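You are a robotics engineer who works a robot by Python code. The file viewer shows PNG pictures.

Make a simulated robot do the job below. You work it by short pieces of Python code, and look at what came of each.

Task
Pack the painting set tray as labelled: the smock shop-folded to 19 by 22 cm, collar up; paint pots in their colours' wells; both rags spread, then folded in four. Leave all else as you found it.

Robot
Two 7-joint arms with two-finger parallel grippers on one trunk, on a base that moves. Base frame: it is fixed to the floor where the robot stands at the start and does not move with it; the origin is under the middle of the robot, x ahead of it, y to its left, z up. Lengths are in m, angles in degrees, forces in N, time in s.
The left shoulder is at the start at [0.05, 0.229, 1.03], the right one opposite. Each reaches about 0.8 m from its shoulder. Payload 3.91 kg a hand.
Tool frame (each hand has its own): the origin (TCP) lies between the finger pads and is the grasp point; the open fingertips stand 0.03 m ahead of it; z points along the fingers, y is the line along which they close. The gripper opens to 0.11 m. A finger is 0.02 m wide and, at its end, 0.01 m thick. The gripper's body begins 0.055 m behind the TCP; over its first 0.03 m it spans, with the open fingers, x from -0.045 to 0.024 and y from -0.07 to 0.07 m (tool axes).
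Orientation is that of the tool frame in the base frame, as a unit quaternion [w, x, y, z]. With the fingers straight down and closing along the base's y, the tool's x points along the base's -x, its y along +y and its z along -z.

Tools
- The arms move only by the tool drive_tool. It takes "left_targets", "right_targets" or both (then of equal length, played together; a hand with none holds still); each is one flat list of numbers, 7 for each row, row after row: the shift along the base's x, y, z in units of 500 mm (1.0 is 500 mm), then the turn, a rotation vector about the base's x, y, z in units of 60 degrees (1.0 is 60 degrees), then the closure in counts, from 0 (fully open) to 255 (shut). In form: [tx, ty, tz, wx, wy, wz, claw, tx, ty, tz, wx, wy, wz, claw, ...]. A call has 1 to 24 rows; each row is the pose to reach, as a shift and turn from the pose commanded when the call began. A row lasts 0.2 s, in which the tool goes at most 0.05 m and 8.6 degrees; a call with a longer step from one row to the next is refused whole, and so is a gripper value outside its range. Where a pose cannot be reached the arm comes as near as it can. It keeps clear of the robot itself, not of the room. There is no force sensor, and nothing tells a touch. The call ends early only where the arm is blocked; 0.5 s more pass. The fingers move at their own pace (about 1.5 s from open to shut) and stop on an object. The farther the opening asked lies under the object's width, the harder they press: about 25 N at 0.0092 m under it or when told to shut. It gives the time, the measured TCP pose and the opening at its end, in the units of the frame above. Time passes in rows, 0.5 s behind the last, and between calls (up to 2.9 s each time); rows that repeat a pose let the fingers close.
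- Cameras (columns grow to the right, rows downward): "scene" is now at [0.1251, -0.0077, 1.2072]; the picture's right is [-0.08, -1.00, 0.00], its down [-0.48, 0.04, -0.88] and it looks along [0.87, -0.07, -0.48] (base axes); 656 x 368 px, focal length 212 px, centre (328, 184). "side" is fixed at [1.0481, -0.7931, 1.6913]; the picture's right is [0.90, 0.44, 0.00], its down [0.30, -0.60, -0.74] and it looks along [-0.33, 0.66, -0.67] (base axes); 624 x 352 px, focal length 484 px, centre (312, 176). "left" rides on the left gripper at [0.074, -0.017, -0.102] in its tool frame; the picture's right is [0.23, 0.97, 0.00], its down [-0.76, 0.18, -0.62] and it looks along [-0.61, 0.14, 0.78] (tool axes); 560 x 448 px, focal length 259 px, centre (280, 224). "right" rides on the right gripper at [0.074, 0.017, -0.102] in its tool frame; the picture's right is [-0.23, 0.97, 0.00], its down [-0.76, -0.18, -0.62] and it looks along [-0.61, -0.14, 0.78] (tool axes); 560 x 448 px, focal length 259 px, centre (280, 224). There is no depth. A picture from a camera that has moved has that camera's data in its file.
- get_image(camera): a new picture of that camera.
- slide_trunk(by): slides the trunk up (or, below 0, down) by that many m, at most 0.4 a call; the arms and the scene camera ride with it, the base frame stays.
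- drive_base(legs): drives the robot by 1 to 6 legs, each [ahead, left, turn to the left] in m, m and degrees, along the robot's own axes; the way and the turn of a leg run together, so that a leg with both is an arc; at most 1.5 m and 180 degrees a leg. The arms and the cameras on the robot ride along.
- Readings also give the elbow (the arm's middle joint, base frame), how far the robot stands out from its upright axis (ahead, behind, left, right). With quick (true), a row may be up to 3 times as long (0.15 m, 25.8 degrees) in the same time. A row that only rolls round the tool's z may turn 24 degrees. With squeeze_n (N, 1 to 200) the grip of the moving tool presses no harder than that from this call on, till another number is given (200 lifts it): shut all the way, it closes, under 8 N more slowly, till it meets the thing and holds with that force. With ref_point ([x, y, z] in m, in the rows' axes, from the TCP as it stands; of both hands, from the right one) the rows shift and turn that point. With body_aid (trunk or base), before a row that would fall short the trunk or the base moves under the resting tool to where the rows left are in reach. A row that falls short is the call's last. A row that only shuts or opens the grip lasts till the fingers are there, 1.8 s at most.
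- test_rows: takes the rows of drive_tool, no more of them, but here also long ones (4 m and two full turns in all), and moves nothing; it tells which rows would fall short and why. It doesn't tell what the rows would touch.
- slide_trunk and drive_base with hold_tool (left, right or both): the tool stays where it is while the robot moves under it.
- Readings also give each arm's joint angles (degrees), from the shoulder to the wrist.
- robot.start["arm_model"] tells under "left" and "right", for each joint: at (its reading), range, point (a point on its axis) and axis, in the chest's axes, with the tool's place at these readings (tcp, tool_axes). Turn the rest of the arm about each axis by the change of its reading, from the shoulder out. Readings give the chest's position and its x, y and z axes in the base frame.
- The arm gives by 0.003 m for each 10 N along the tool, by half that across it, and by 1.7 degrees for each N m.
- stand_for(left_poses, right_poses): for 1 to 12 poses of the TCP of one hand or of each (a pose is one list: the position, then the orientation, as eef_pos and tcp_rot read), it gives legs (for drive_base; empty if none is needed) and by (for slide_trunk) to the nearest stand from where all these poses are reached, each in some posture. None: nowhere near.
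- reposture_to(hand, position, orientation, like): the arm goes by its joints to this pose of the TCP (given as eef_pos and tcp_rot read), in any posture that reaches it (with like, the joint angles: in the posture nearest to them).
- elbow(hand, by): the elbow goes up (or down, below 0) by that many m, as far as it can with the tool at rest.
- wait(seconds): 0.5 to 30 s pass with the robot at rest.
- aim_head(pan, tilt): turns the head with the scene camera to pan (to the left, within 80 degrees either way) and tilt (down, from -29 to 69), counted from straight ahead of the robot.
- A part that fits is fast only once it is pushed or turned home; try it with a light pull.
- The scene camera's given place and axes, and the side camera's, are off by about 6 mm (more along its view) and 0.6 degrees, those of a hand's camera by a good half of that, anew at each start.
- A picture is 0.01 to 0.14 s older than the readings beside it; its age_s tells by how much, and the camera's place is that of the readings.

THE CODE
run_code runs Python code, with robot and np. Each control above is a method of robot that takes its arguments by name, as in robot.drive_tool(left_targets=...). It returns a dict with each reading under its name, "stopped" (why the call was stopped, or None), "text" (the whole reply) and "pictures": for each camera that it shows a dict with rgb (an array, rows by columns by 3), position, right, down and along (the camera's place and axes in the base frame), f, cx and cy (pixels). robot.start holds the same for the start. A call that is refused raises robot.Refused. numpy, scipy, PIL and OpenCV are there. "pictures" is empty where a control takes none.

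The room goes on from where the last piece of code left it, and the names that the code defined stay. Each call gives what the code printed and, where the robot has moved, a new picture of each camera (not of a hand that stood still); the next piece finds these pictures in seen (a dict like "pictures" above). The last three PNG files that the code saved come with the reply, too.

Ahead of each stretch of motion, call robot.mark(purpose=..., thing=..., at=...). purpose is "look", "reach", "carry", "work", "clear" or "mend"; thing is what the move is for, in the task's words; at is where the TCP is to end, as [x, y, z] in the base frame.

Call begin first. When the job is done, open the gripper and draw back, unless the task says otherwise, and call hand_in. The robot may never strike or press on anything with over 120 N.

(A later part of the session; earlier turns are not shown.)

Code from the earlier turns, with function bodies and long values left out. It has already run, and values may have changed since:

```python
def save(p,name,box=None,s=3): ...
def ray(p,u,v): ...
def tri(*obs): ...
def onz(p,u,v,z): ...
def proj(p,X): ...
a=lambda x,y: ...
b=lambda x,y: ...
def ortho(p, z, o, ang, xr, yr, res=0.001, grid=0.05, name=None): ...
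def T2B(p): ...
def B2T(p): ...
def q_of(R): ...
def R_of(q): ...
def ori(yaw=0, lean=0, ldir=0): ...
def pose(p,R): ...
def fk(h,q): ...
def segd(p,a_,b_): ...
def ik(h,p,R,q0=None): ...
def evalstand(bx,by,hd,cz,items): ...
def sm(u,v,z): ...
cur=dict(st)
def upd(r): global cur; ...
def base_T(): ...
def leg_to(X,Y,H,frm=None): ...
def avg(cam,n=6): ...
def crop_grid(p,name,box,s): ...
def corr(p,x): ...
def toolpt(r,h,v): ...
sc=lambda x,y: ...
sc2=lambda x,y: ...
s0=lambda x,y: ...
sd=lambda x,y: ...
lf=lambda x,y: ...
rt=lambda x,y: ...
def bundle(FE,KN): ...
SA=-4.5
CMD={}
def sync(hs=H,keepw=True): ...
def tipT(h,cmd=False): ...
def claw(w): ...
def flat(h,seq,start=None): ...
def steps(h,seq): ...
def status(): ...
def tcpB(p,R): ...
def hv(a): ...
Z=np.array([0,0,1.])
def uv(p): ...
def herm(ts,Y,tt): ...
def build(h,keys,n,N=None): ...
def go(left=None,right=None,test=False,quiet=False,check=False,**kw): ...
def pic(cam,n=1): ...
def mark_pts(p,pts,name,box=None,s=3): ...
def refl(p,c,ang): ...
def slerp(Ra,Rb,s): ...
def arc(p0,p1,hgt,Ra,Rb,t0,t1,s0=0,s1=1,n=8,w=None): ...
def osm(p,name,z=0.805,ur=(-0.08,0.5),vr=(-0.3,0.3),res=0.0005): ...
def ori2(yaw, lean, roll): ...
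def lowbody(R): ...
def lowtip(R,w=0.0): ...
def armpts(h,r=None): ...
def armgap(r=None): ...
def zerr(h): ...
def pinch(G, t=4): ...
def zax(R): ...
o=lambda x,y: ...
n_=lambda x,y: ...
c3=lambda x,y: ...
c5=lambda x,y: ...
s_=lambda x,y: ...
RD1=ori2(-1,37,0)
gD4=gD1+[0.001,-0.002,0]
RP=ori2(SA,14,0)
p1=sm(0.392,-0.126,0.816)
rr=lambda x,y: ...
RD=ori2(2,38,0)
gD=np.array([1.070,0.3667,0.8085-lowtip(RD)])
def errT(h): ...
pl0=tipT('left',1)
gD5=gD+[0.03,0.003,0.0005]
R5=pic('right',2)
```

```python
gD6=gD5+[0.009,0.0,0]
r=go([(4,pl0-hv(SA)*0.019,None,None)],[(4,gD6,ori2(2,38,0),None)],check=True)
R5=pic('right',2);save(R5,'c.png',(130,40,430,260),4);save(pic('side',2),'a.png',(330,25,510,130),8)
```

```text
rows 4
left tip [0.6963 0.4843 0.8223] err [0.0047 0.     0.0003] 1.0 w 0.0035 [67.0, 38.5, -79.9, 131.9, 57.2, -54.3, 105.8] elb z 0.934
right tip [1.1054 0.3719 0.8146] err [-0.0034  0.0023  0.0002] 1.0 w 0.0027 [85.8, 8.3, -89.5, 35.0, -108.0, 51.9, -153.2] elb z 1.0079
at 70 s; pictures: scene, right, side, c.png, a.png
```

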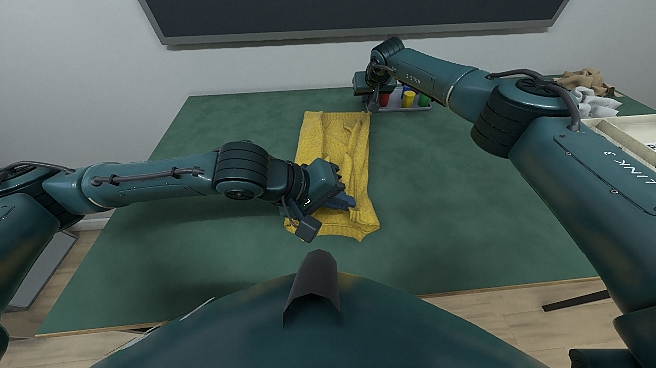

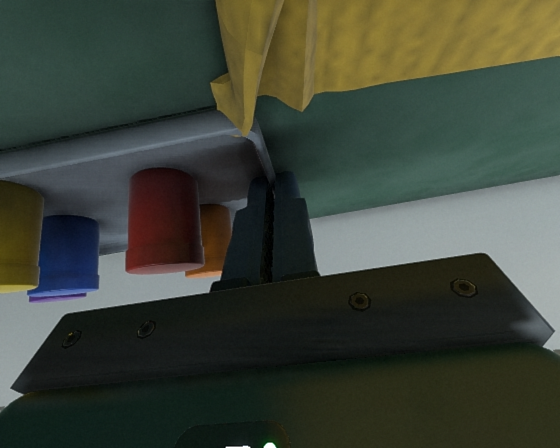

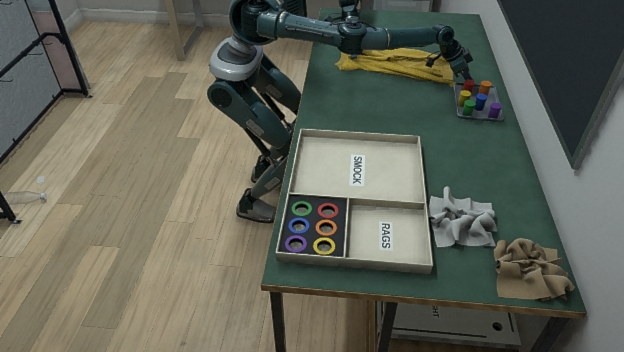

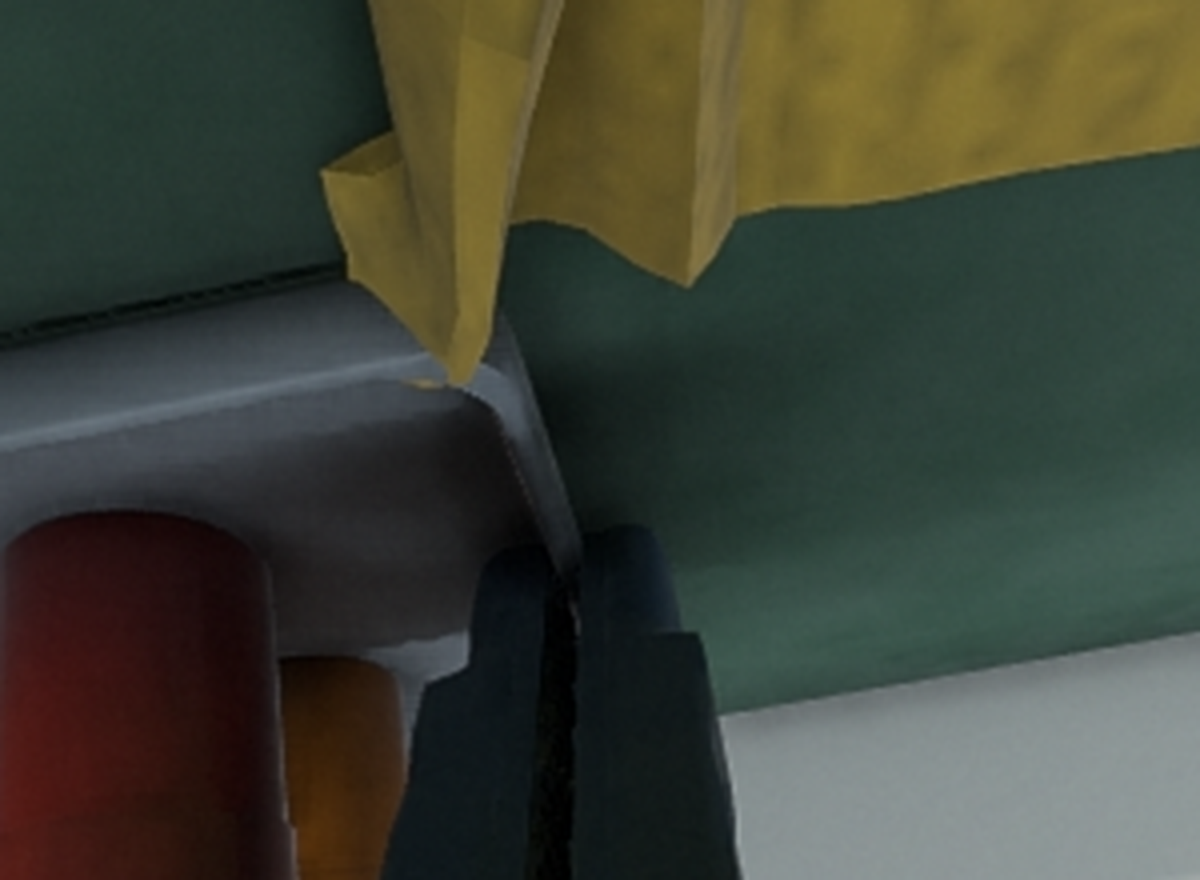

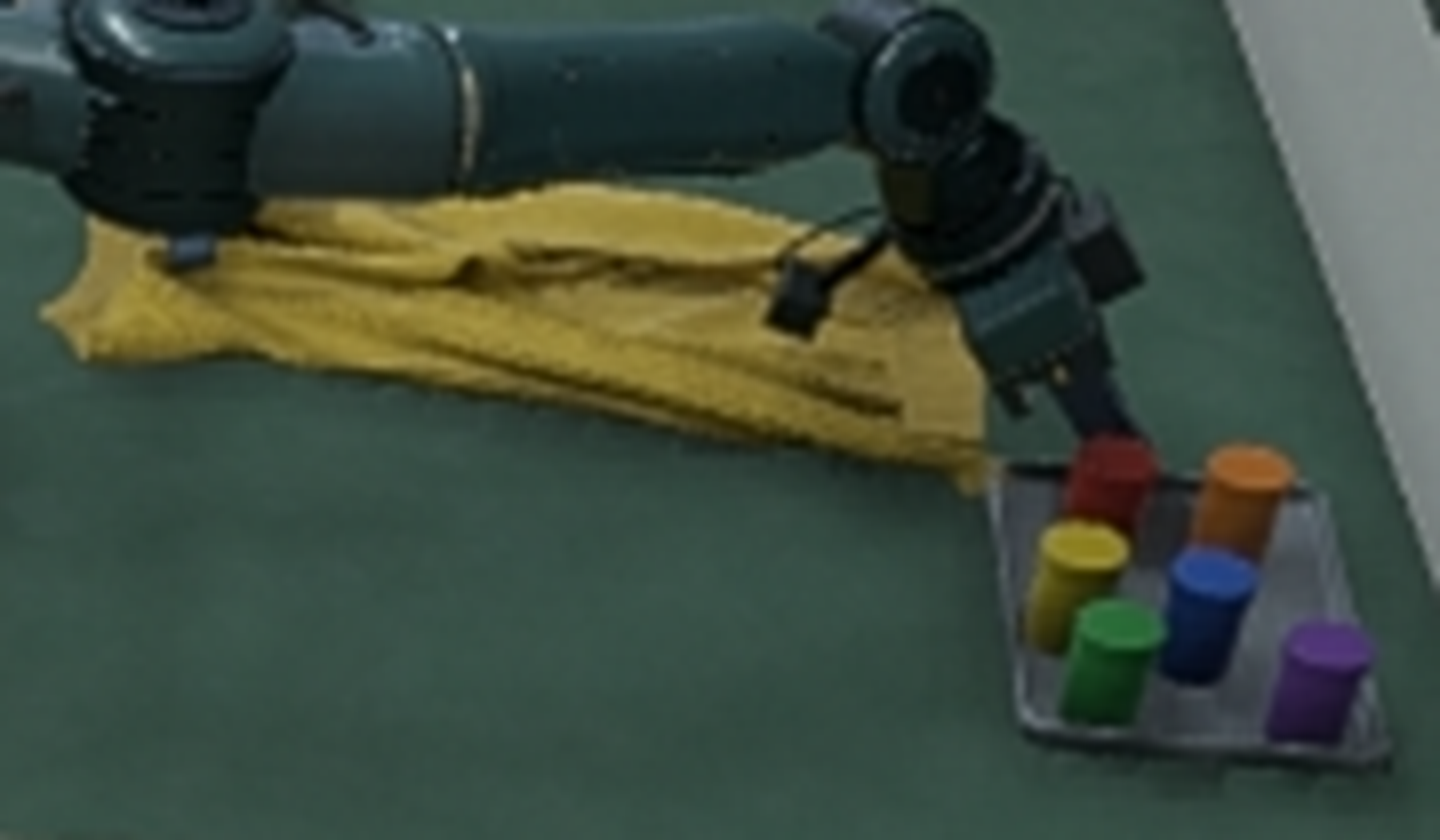

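```python
r=go([(5,pl0-hv(SA)*0.010+Z*0.04,None,None)],None,check=True)
R5=pic('right',2);save(R5,'c.png',(130,40,430,260),4);save(pic('side',2),'a.png',(330,25,510,130),8)
```

```text
rows 5
left tip [0.7033 0.4834 0.8609] err [ 0.0029 -0.0002 -0.001 ] 0.6 w 0.0035 [71.9, 37.7, -75.9, 131.4, 65.2, -57.3, 105.3] elb z 0.956
right tip [1.1054 0.3716 0.8145] err [-0.0034  0.002   0.0001] 0.9 w 0.0027 [85.8, 8.4, -89.5, 35.1, -107.9, 51.9, -153.3] elb z 1.0081
at 72 s; pictures: scene, left, side, c.png, a.png
```

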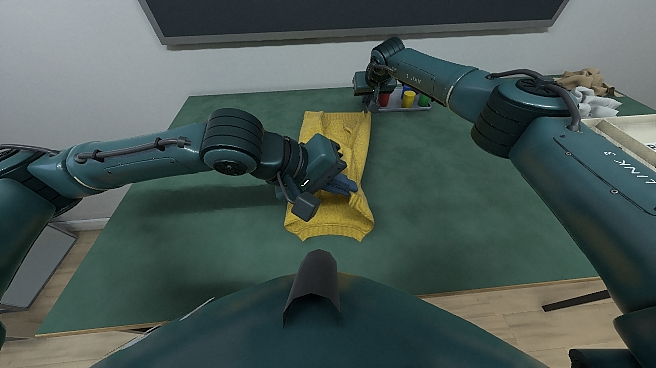

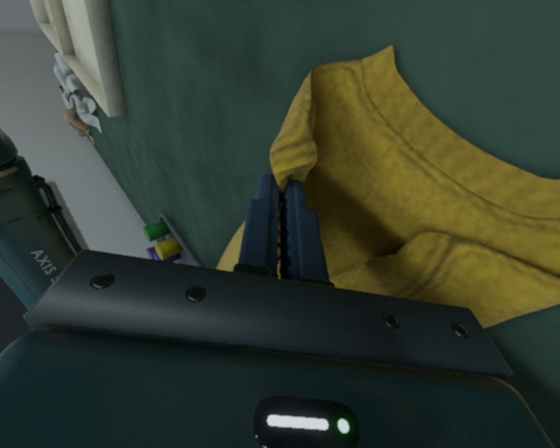

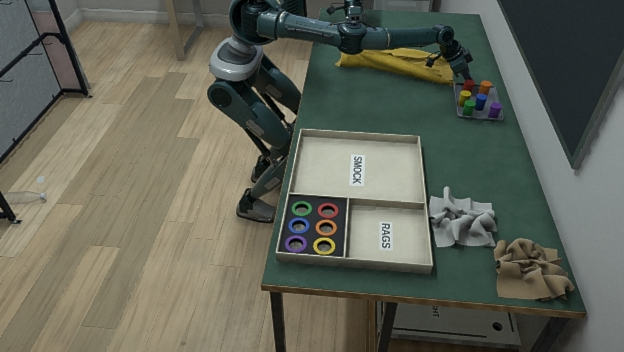

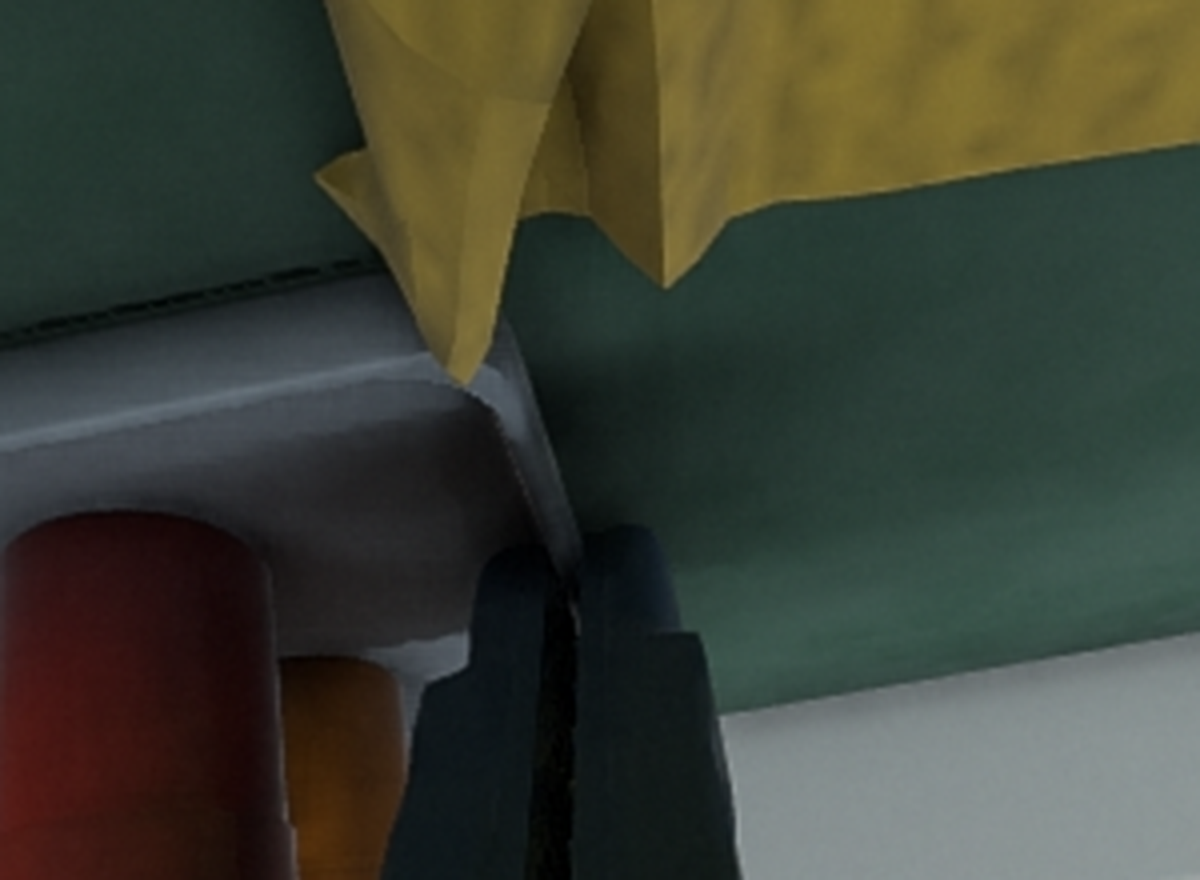

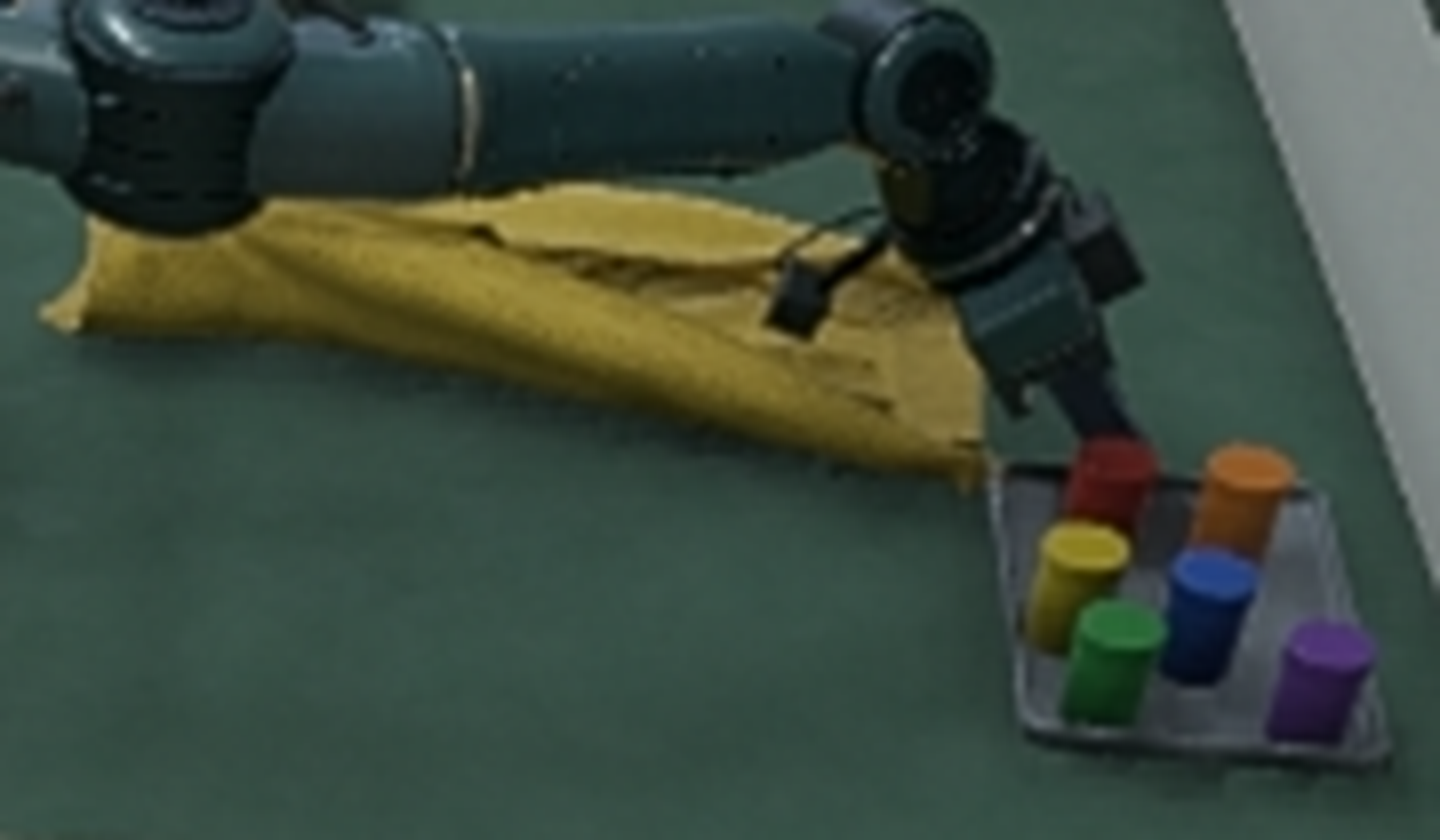

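```python
gD7=np.array([1.081,0.372,gD6[2]]);RD7=ori2(0,38,0)
kl=[(7,pl0+hv(SA)*0.010-hv(90+SA)*0.006,None,None)]
kr=[(7,gD7,RD7,None),(9,gD7+Z*0.001,None,0.016),(12,gD7+[-0.02,0.002,0.042],ori2(-2,31,0),0.018),(16,sm(0.385,-0.125,0.856),ori2(SA,14,0),0.04)]
r=go(kl,kr,check=True)
R5=pic('right',2);save(R5,'c.png',(130,40,430,260),4);save(pic('side',2),'a.png',(330,25,510,130),8);osm(pic('scene',2),'b.png');
```

```text
rows 16
left tip [0.7199 0.4762 0.8214] err [ 0.0003  0.0002 -0.0004] 0.2 w 0.0035 [67.5, 36.8, -78.7, 126.2, 62.1, -53.2, 100.3] elb z 0.9349
right tip [0.9897 0.3814 0.8563] err [-0.0003 -0.0002  0.0003] 0.4 w 0.04 [93.5, 16.0, -88.7, 54.9, -97.3, 82.7, -140.7] elb z 1.0498
at 77 s; pictures: scene, right, left, side, c.png, a.png, b.png
```

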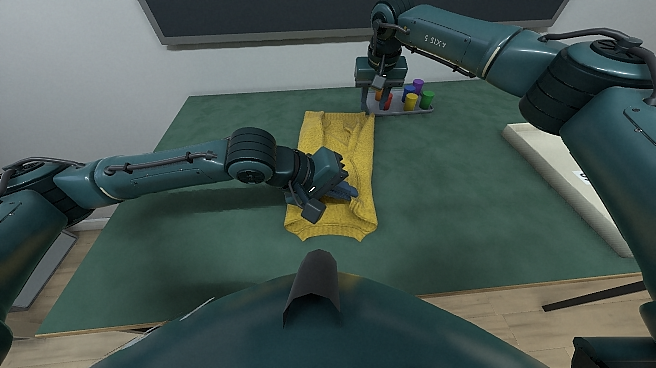

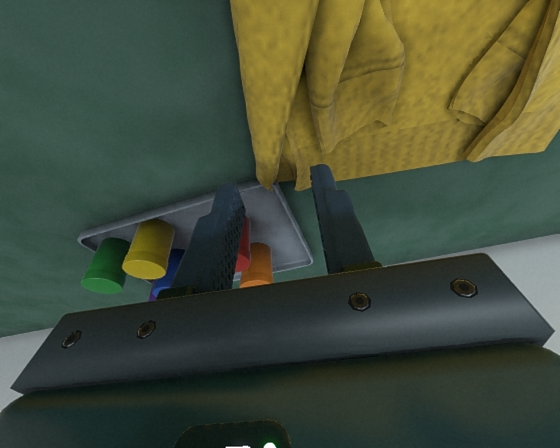

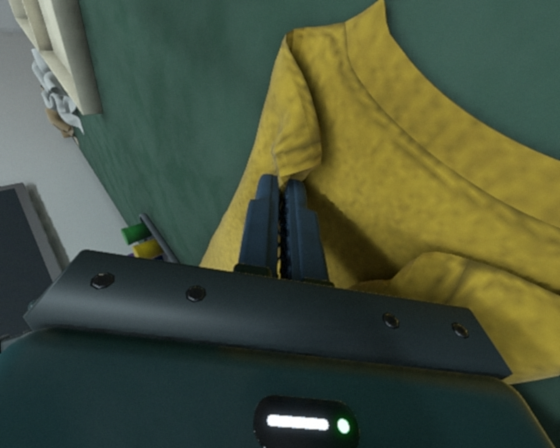

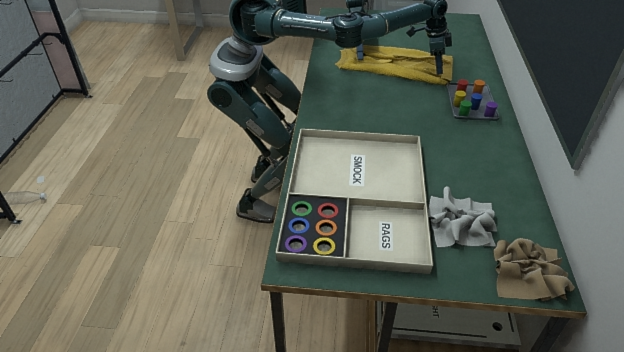

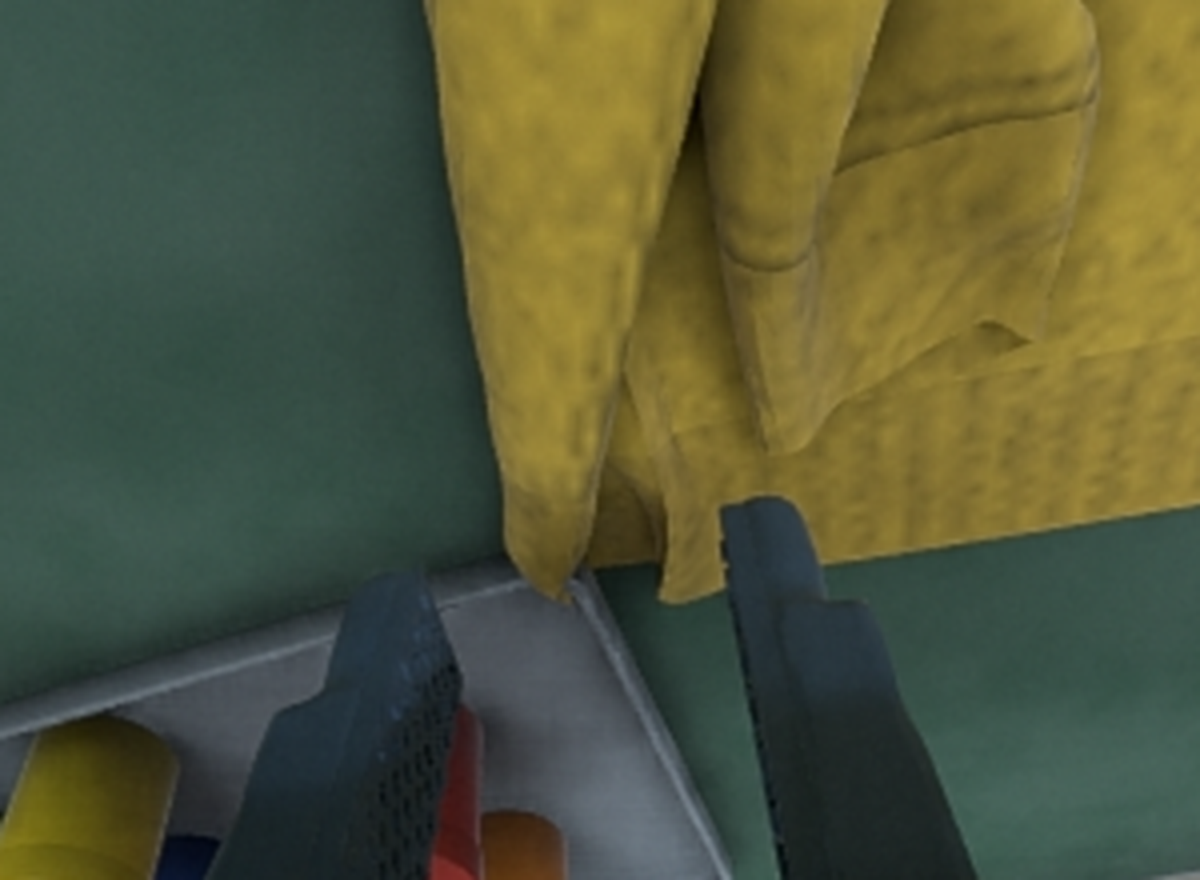

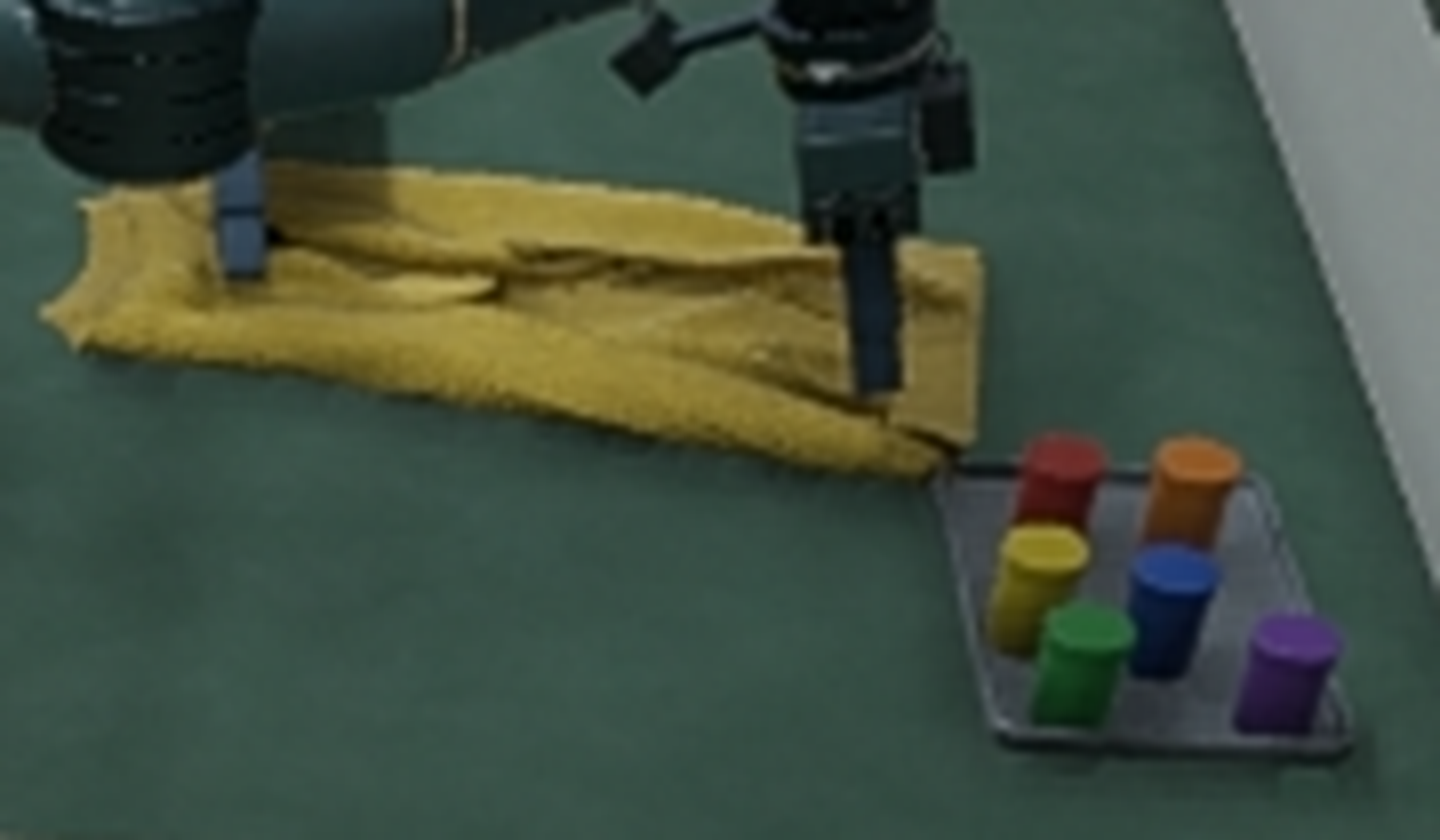

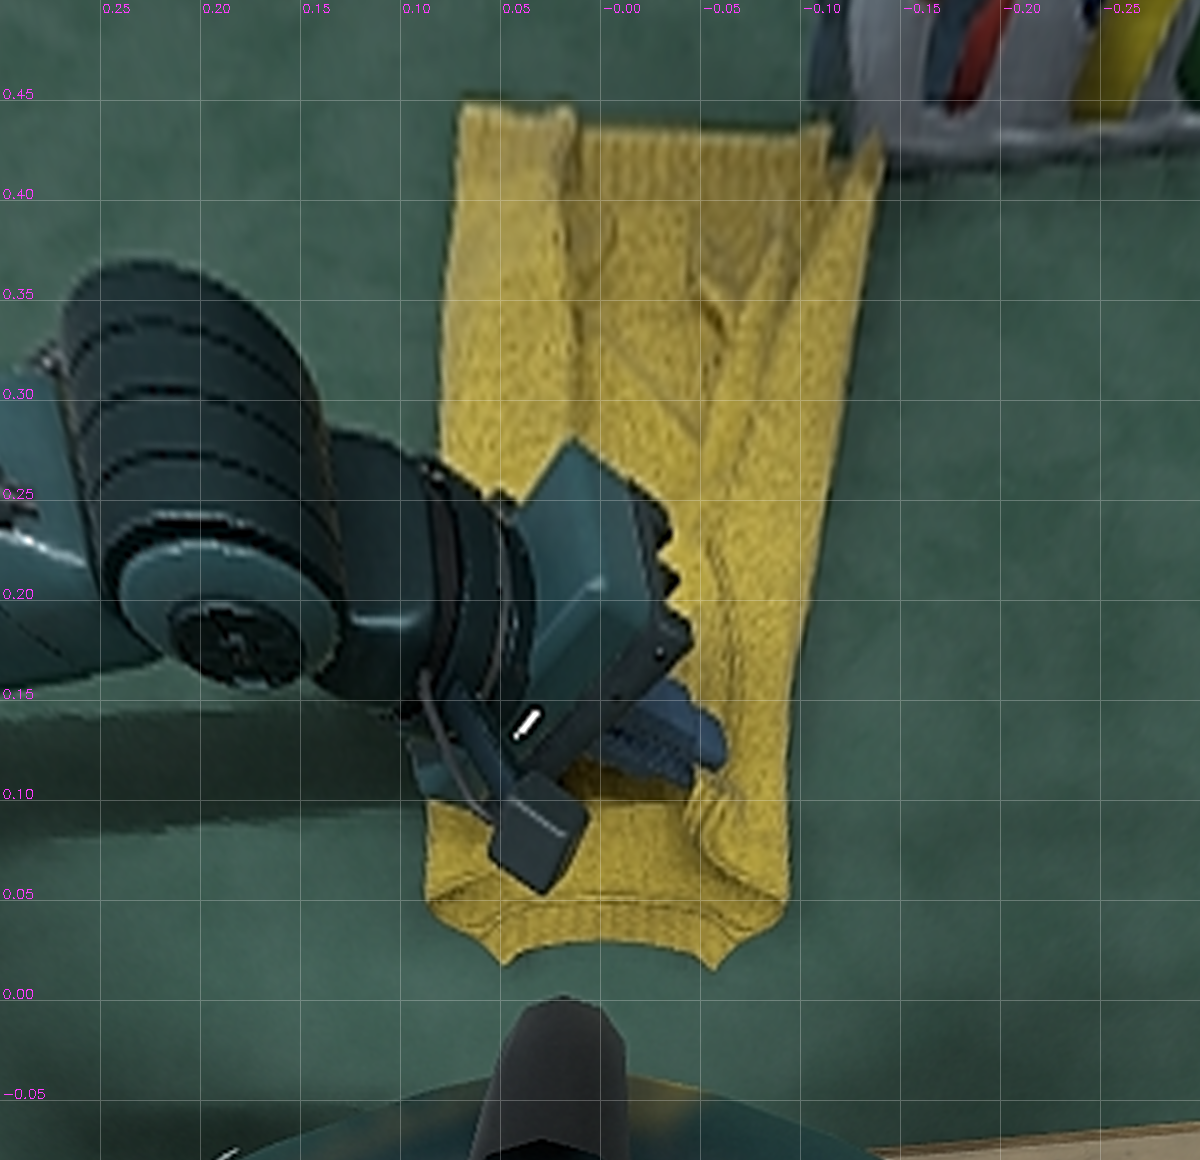

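```python
rr=lambda x,y:(R5,130+x/4,40+y/4)
for nm,p,z in [('tip',(568,602),0.817),('outer',(506,535),0.812),('outer',(490,430),0.812),('outer',(465,270),0.812),('inner',(590,540),0.817),('inner',(610,420),0.818),('inner',(650,260),0.82),('wall bot',(490,561),0.805),('rim',(480,592),0.816),('pleat',(663,600),0.82),('hem',(620,567),0.806),('hem',(900,555),0.806),('hem',(1190,508),0.806)]:
    X=B2T(onz(*rr(*p),z));print(nm,X,uv(X))
```

```text
tip [1.0274 0.3683 0.817 ] [ 0.4233 -0.1353]
outer [1.0117 0.3618 0.812 ] [ 0.4081 -0.1431]
outer [0.9894 0.3677 0.812 ] [ 0.3855 -0.1389]
outer [0.9625 0.3747 0.812 ] [ 0.3582 -0.134 ]
inner [1.014  0.3771 0.817 ] [ 0.4092 -0.1276]
inner [0.9902 0.3881 0.818 ] [ 0.3847 -0.1185]
inner [0.9658 0.4012 0.82  ] [ 0.3593 -0.1073]
wall bot [1.0225 0.3541 0.805 ] [ 0.4196 -0.1498]
rim [1.0198 0.3532 0.816 ] [ 0.417  -0.1509]
pleat [1.0304 0.3862 0.82  ] [ 0.4249 -0.1173]
hem [1.0323 0.3781 0.806 ] [ 0.4274 -0.1251]
hem [1.0492 0.4324 0.806 ] [ 0.44   -0.0696]
hem [1.0571 0.4885 0.806 ] [ 0.4435 -0.0131]
at 77 s; pictures: none, as the robot has not moved
```

```python
RP=ori2(SA-6,14,0)
gP=sm(0.401,-0.1345,0.8055+0.0015-lowtip(RP))
r=go(None,[(3,gP+Z*0.016+[-0.002,0,0],RP,0.027),(5,gP,RP,0.027)],check=True)
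r=go(None,[(1,None,None,0.0),(2,None,None,0.0)])
r=go(None,[(5,gP+Z*0.032+[0.001,0.003,0],None,None)])
R5=pic('right',2);save(R5,'c.png',(130,40,430,260),4);save(pic('side',2),'a.png',(400,40,510,130),12)
```

```text
rows 5
left tip [0.7198 0.4761 0.8216] err [ 0.0002  0.0001 -0.0003] 0.3 w 0.0035 [67.5, 36.7, -78.7, 126.2, 62.1, -53.2, 100.3] elb z 0.9349
right tip [1.0045 0.3707 0.8097] err [-0.0007 -0.0001  0.0005] 0.4 w 0.0267 [89.4, 13.0, -90.4, 47.5, -99.3, 78.7, -138.3] elb z 1.027
rows 2
left tip [0.7199 0.4762 0.8216] err [ 0.0002  0.0002 -0.0003] 0.3 w 0.0035 [67.5, 36.7, -78.7, 126.2, 62.1, -53.2, 100.3] elb z 0.9349
right tip [1.0044 0.3713 0.81  ] err [-0.0008  0.0005  0.0008] 0.4 w 0.003 [89.4, 13.0, -90.4, 47.6, -99.3, 78.7, -138.3] elb z 1.027
rows 5
left tip [0.7201 0.4761 0.8214] err [ 0.0005  0.     -0.0004] 0.2 w 0.0035 [67.5, 36.7, -78.7, 126.2, 62.1, -53.2, 100.3] elb z 0.9349
right tip [1.0057 0.3744 0.8416] err [-0.0005  0.0006  0.0004] 0.5 w 0.0027 [92.3, 12.1, -89.5, 46.5, -98.1, 81.7, -139.0] elb z 1.043
at 81 s; pictures: scene, right, side, c.png, a.png
```

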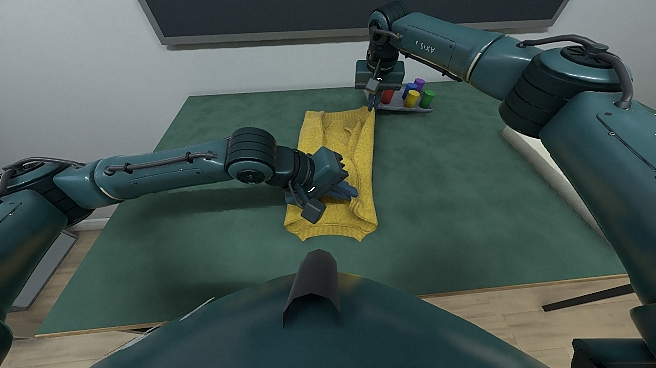

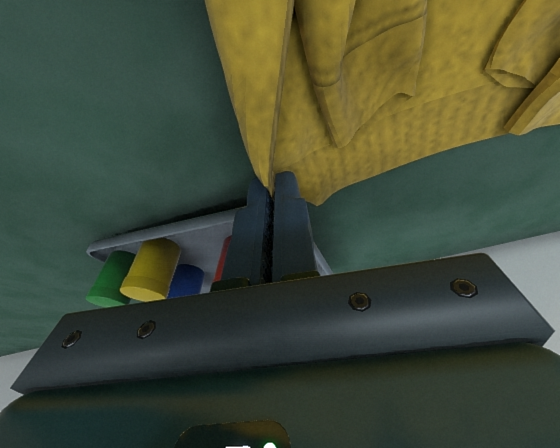

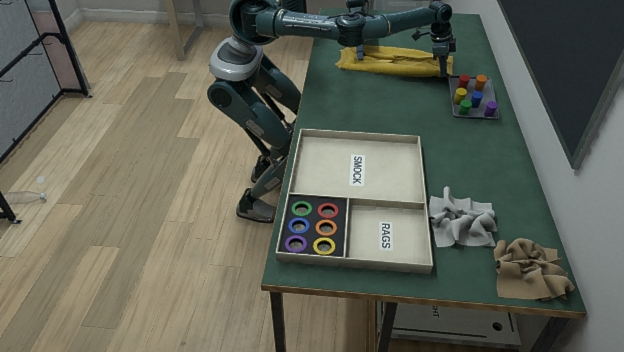

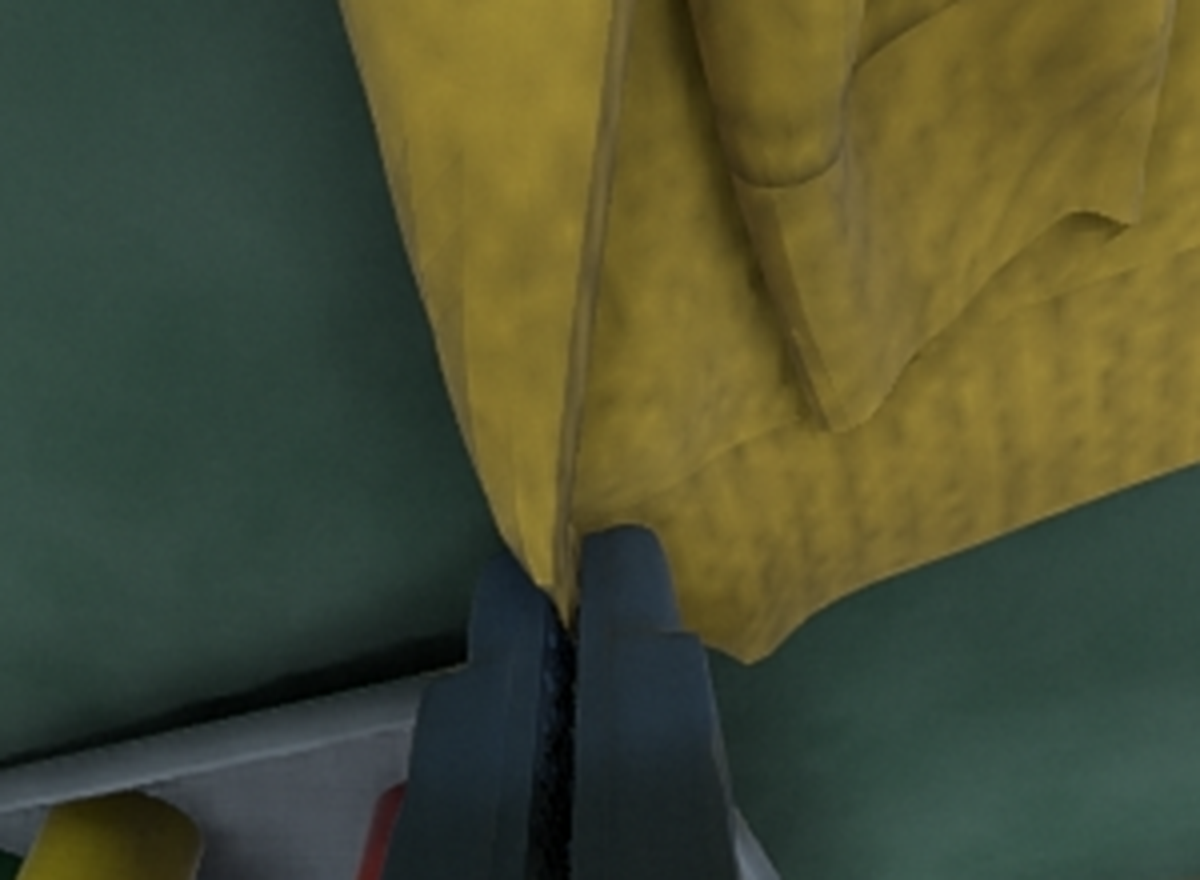

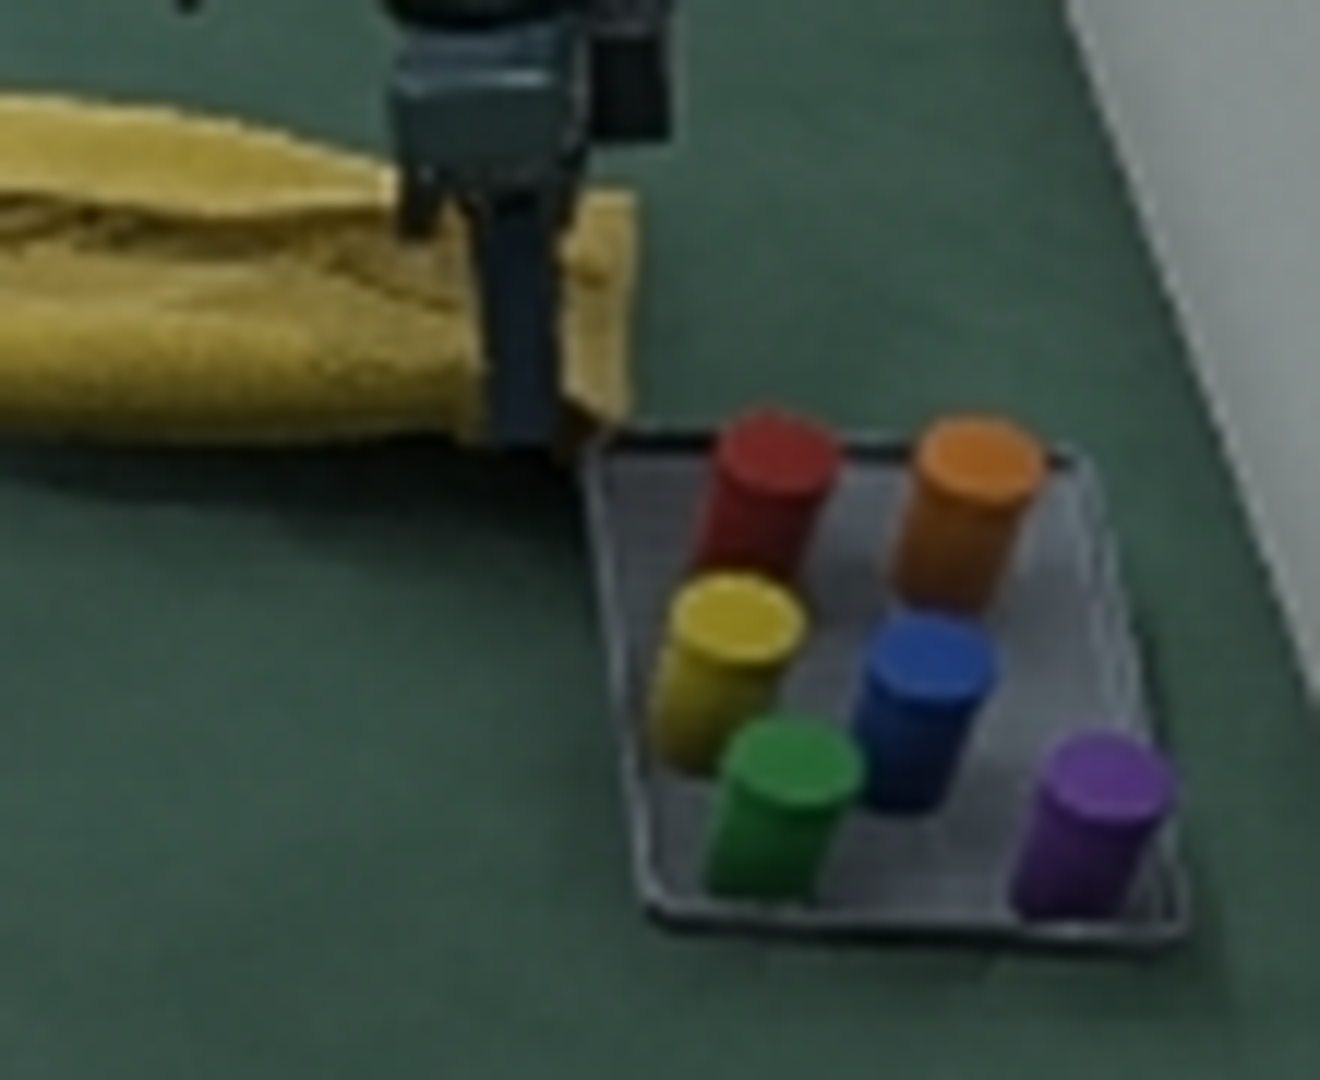

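```python
pl1=tipT('left',1)
RQ=ori2(SA-6,22,-12)
kr=[(3,sm(0.412,-0.135,0.831),ori2(SA-6,17,-4),None),(8,sm(0.441,-0.146,0.829),RQ,None),(11,sm(0.449,-0.149,0.838),RQ,None)]
kl=[(3,pl1+hv(SA)*0.010,None,None),(8,pl1+hv(SA)*0.038,None,None),(11,pl1+hv(SA)*0.046,None,None)]
r=go(kl,kr,check=True)
R5=pic('right',2);save(R5,'c.png',(130,40,430,260),4);save(pic('side',3),'a.png',(400,40,510,130),12);save(pic('scene',3),'b.png',(330,60,450,140),10)
```

```text
rows 11
left tip [0.7656 0.4725 0.8217] err [ 0.      0.0001 -0.0001] 0.3 w 0.0035 [70.0, 35.4, -78.7, 117.0, 69.7, -50.5, 91.6] elb z 0.943
right tip [1.0509 0.3538 0.8381] err [-0.001   0.001   0.0002] 0.5 w 0.0027 [92.1, 0.0, -95.5, 26.4, -105.7, 77.0, -147.4] elb z 1.0389
at 83 s; pictures: scene, right, left, side, c.png, a.png, b.png
```

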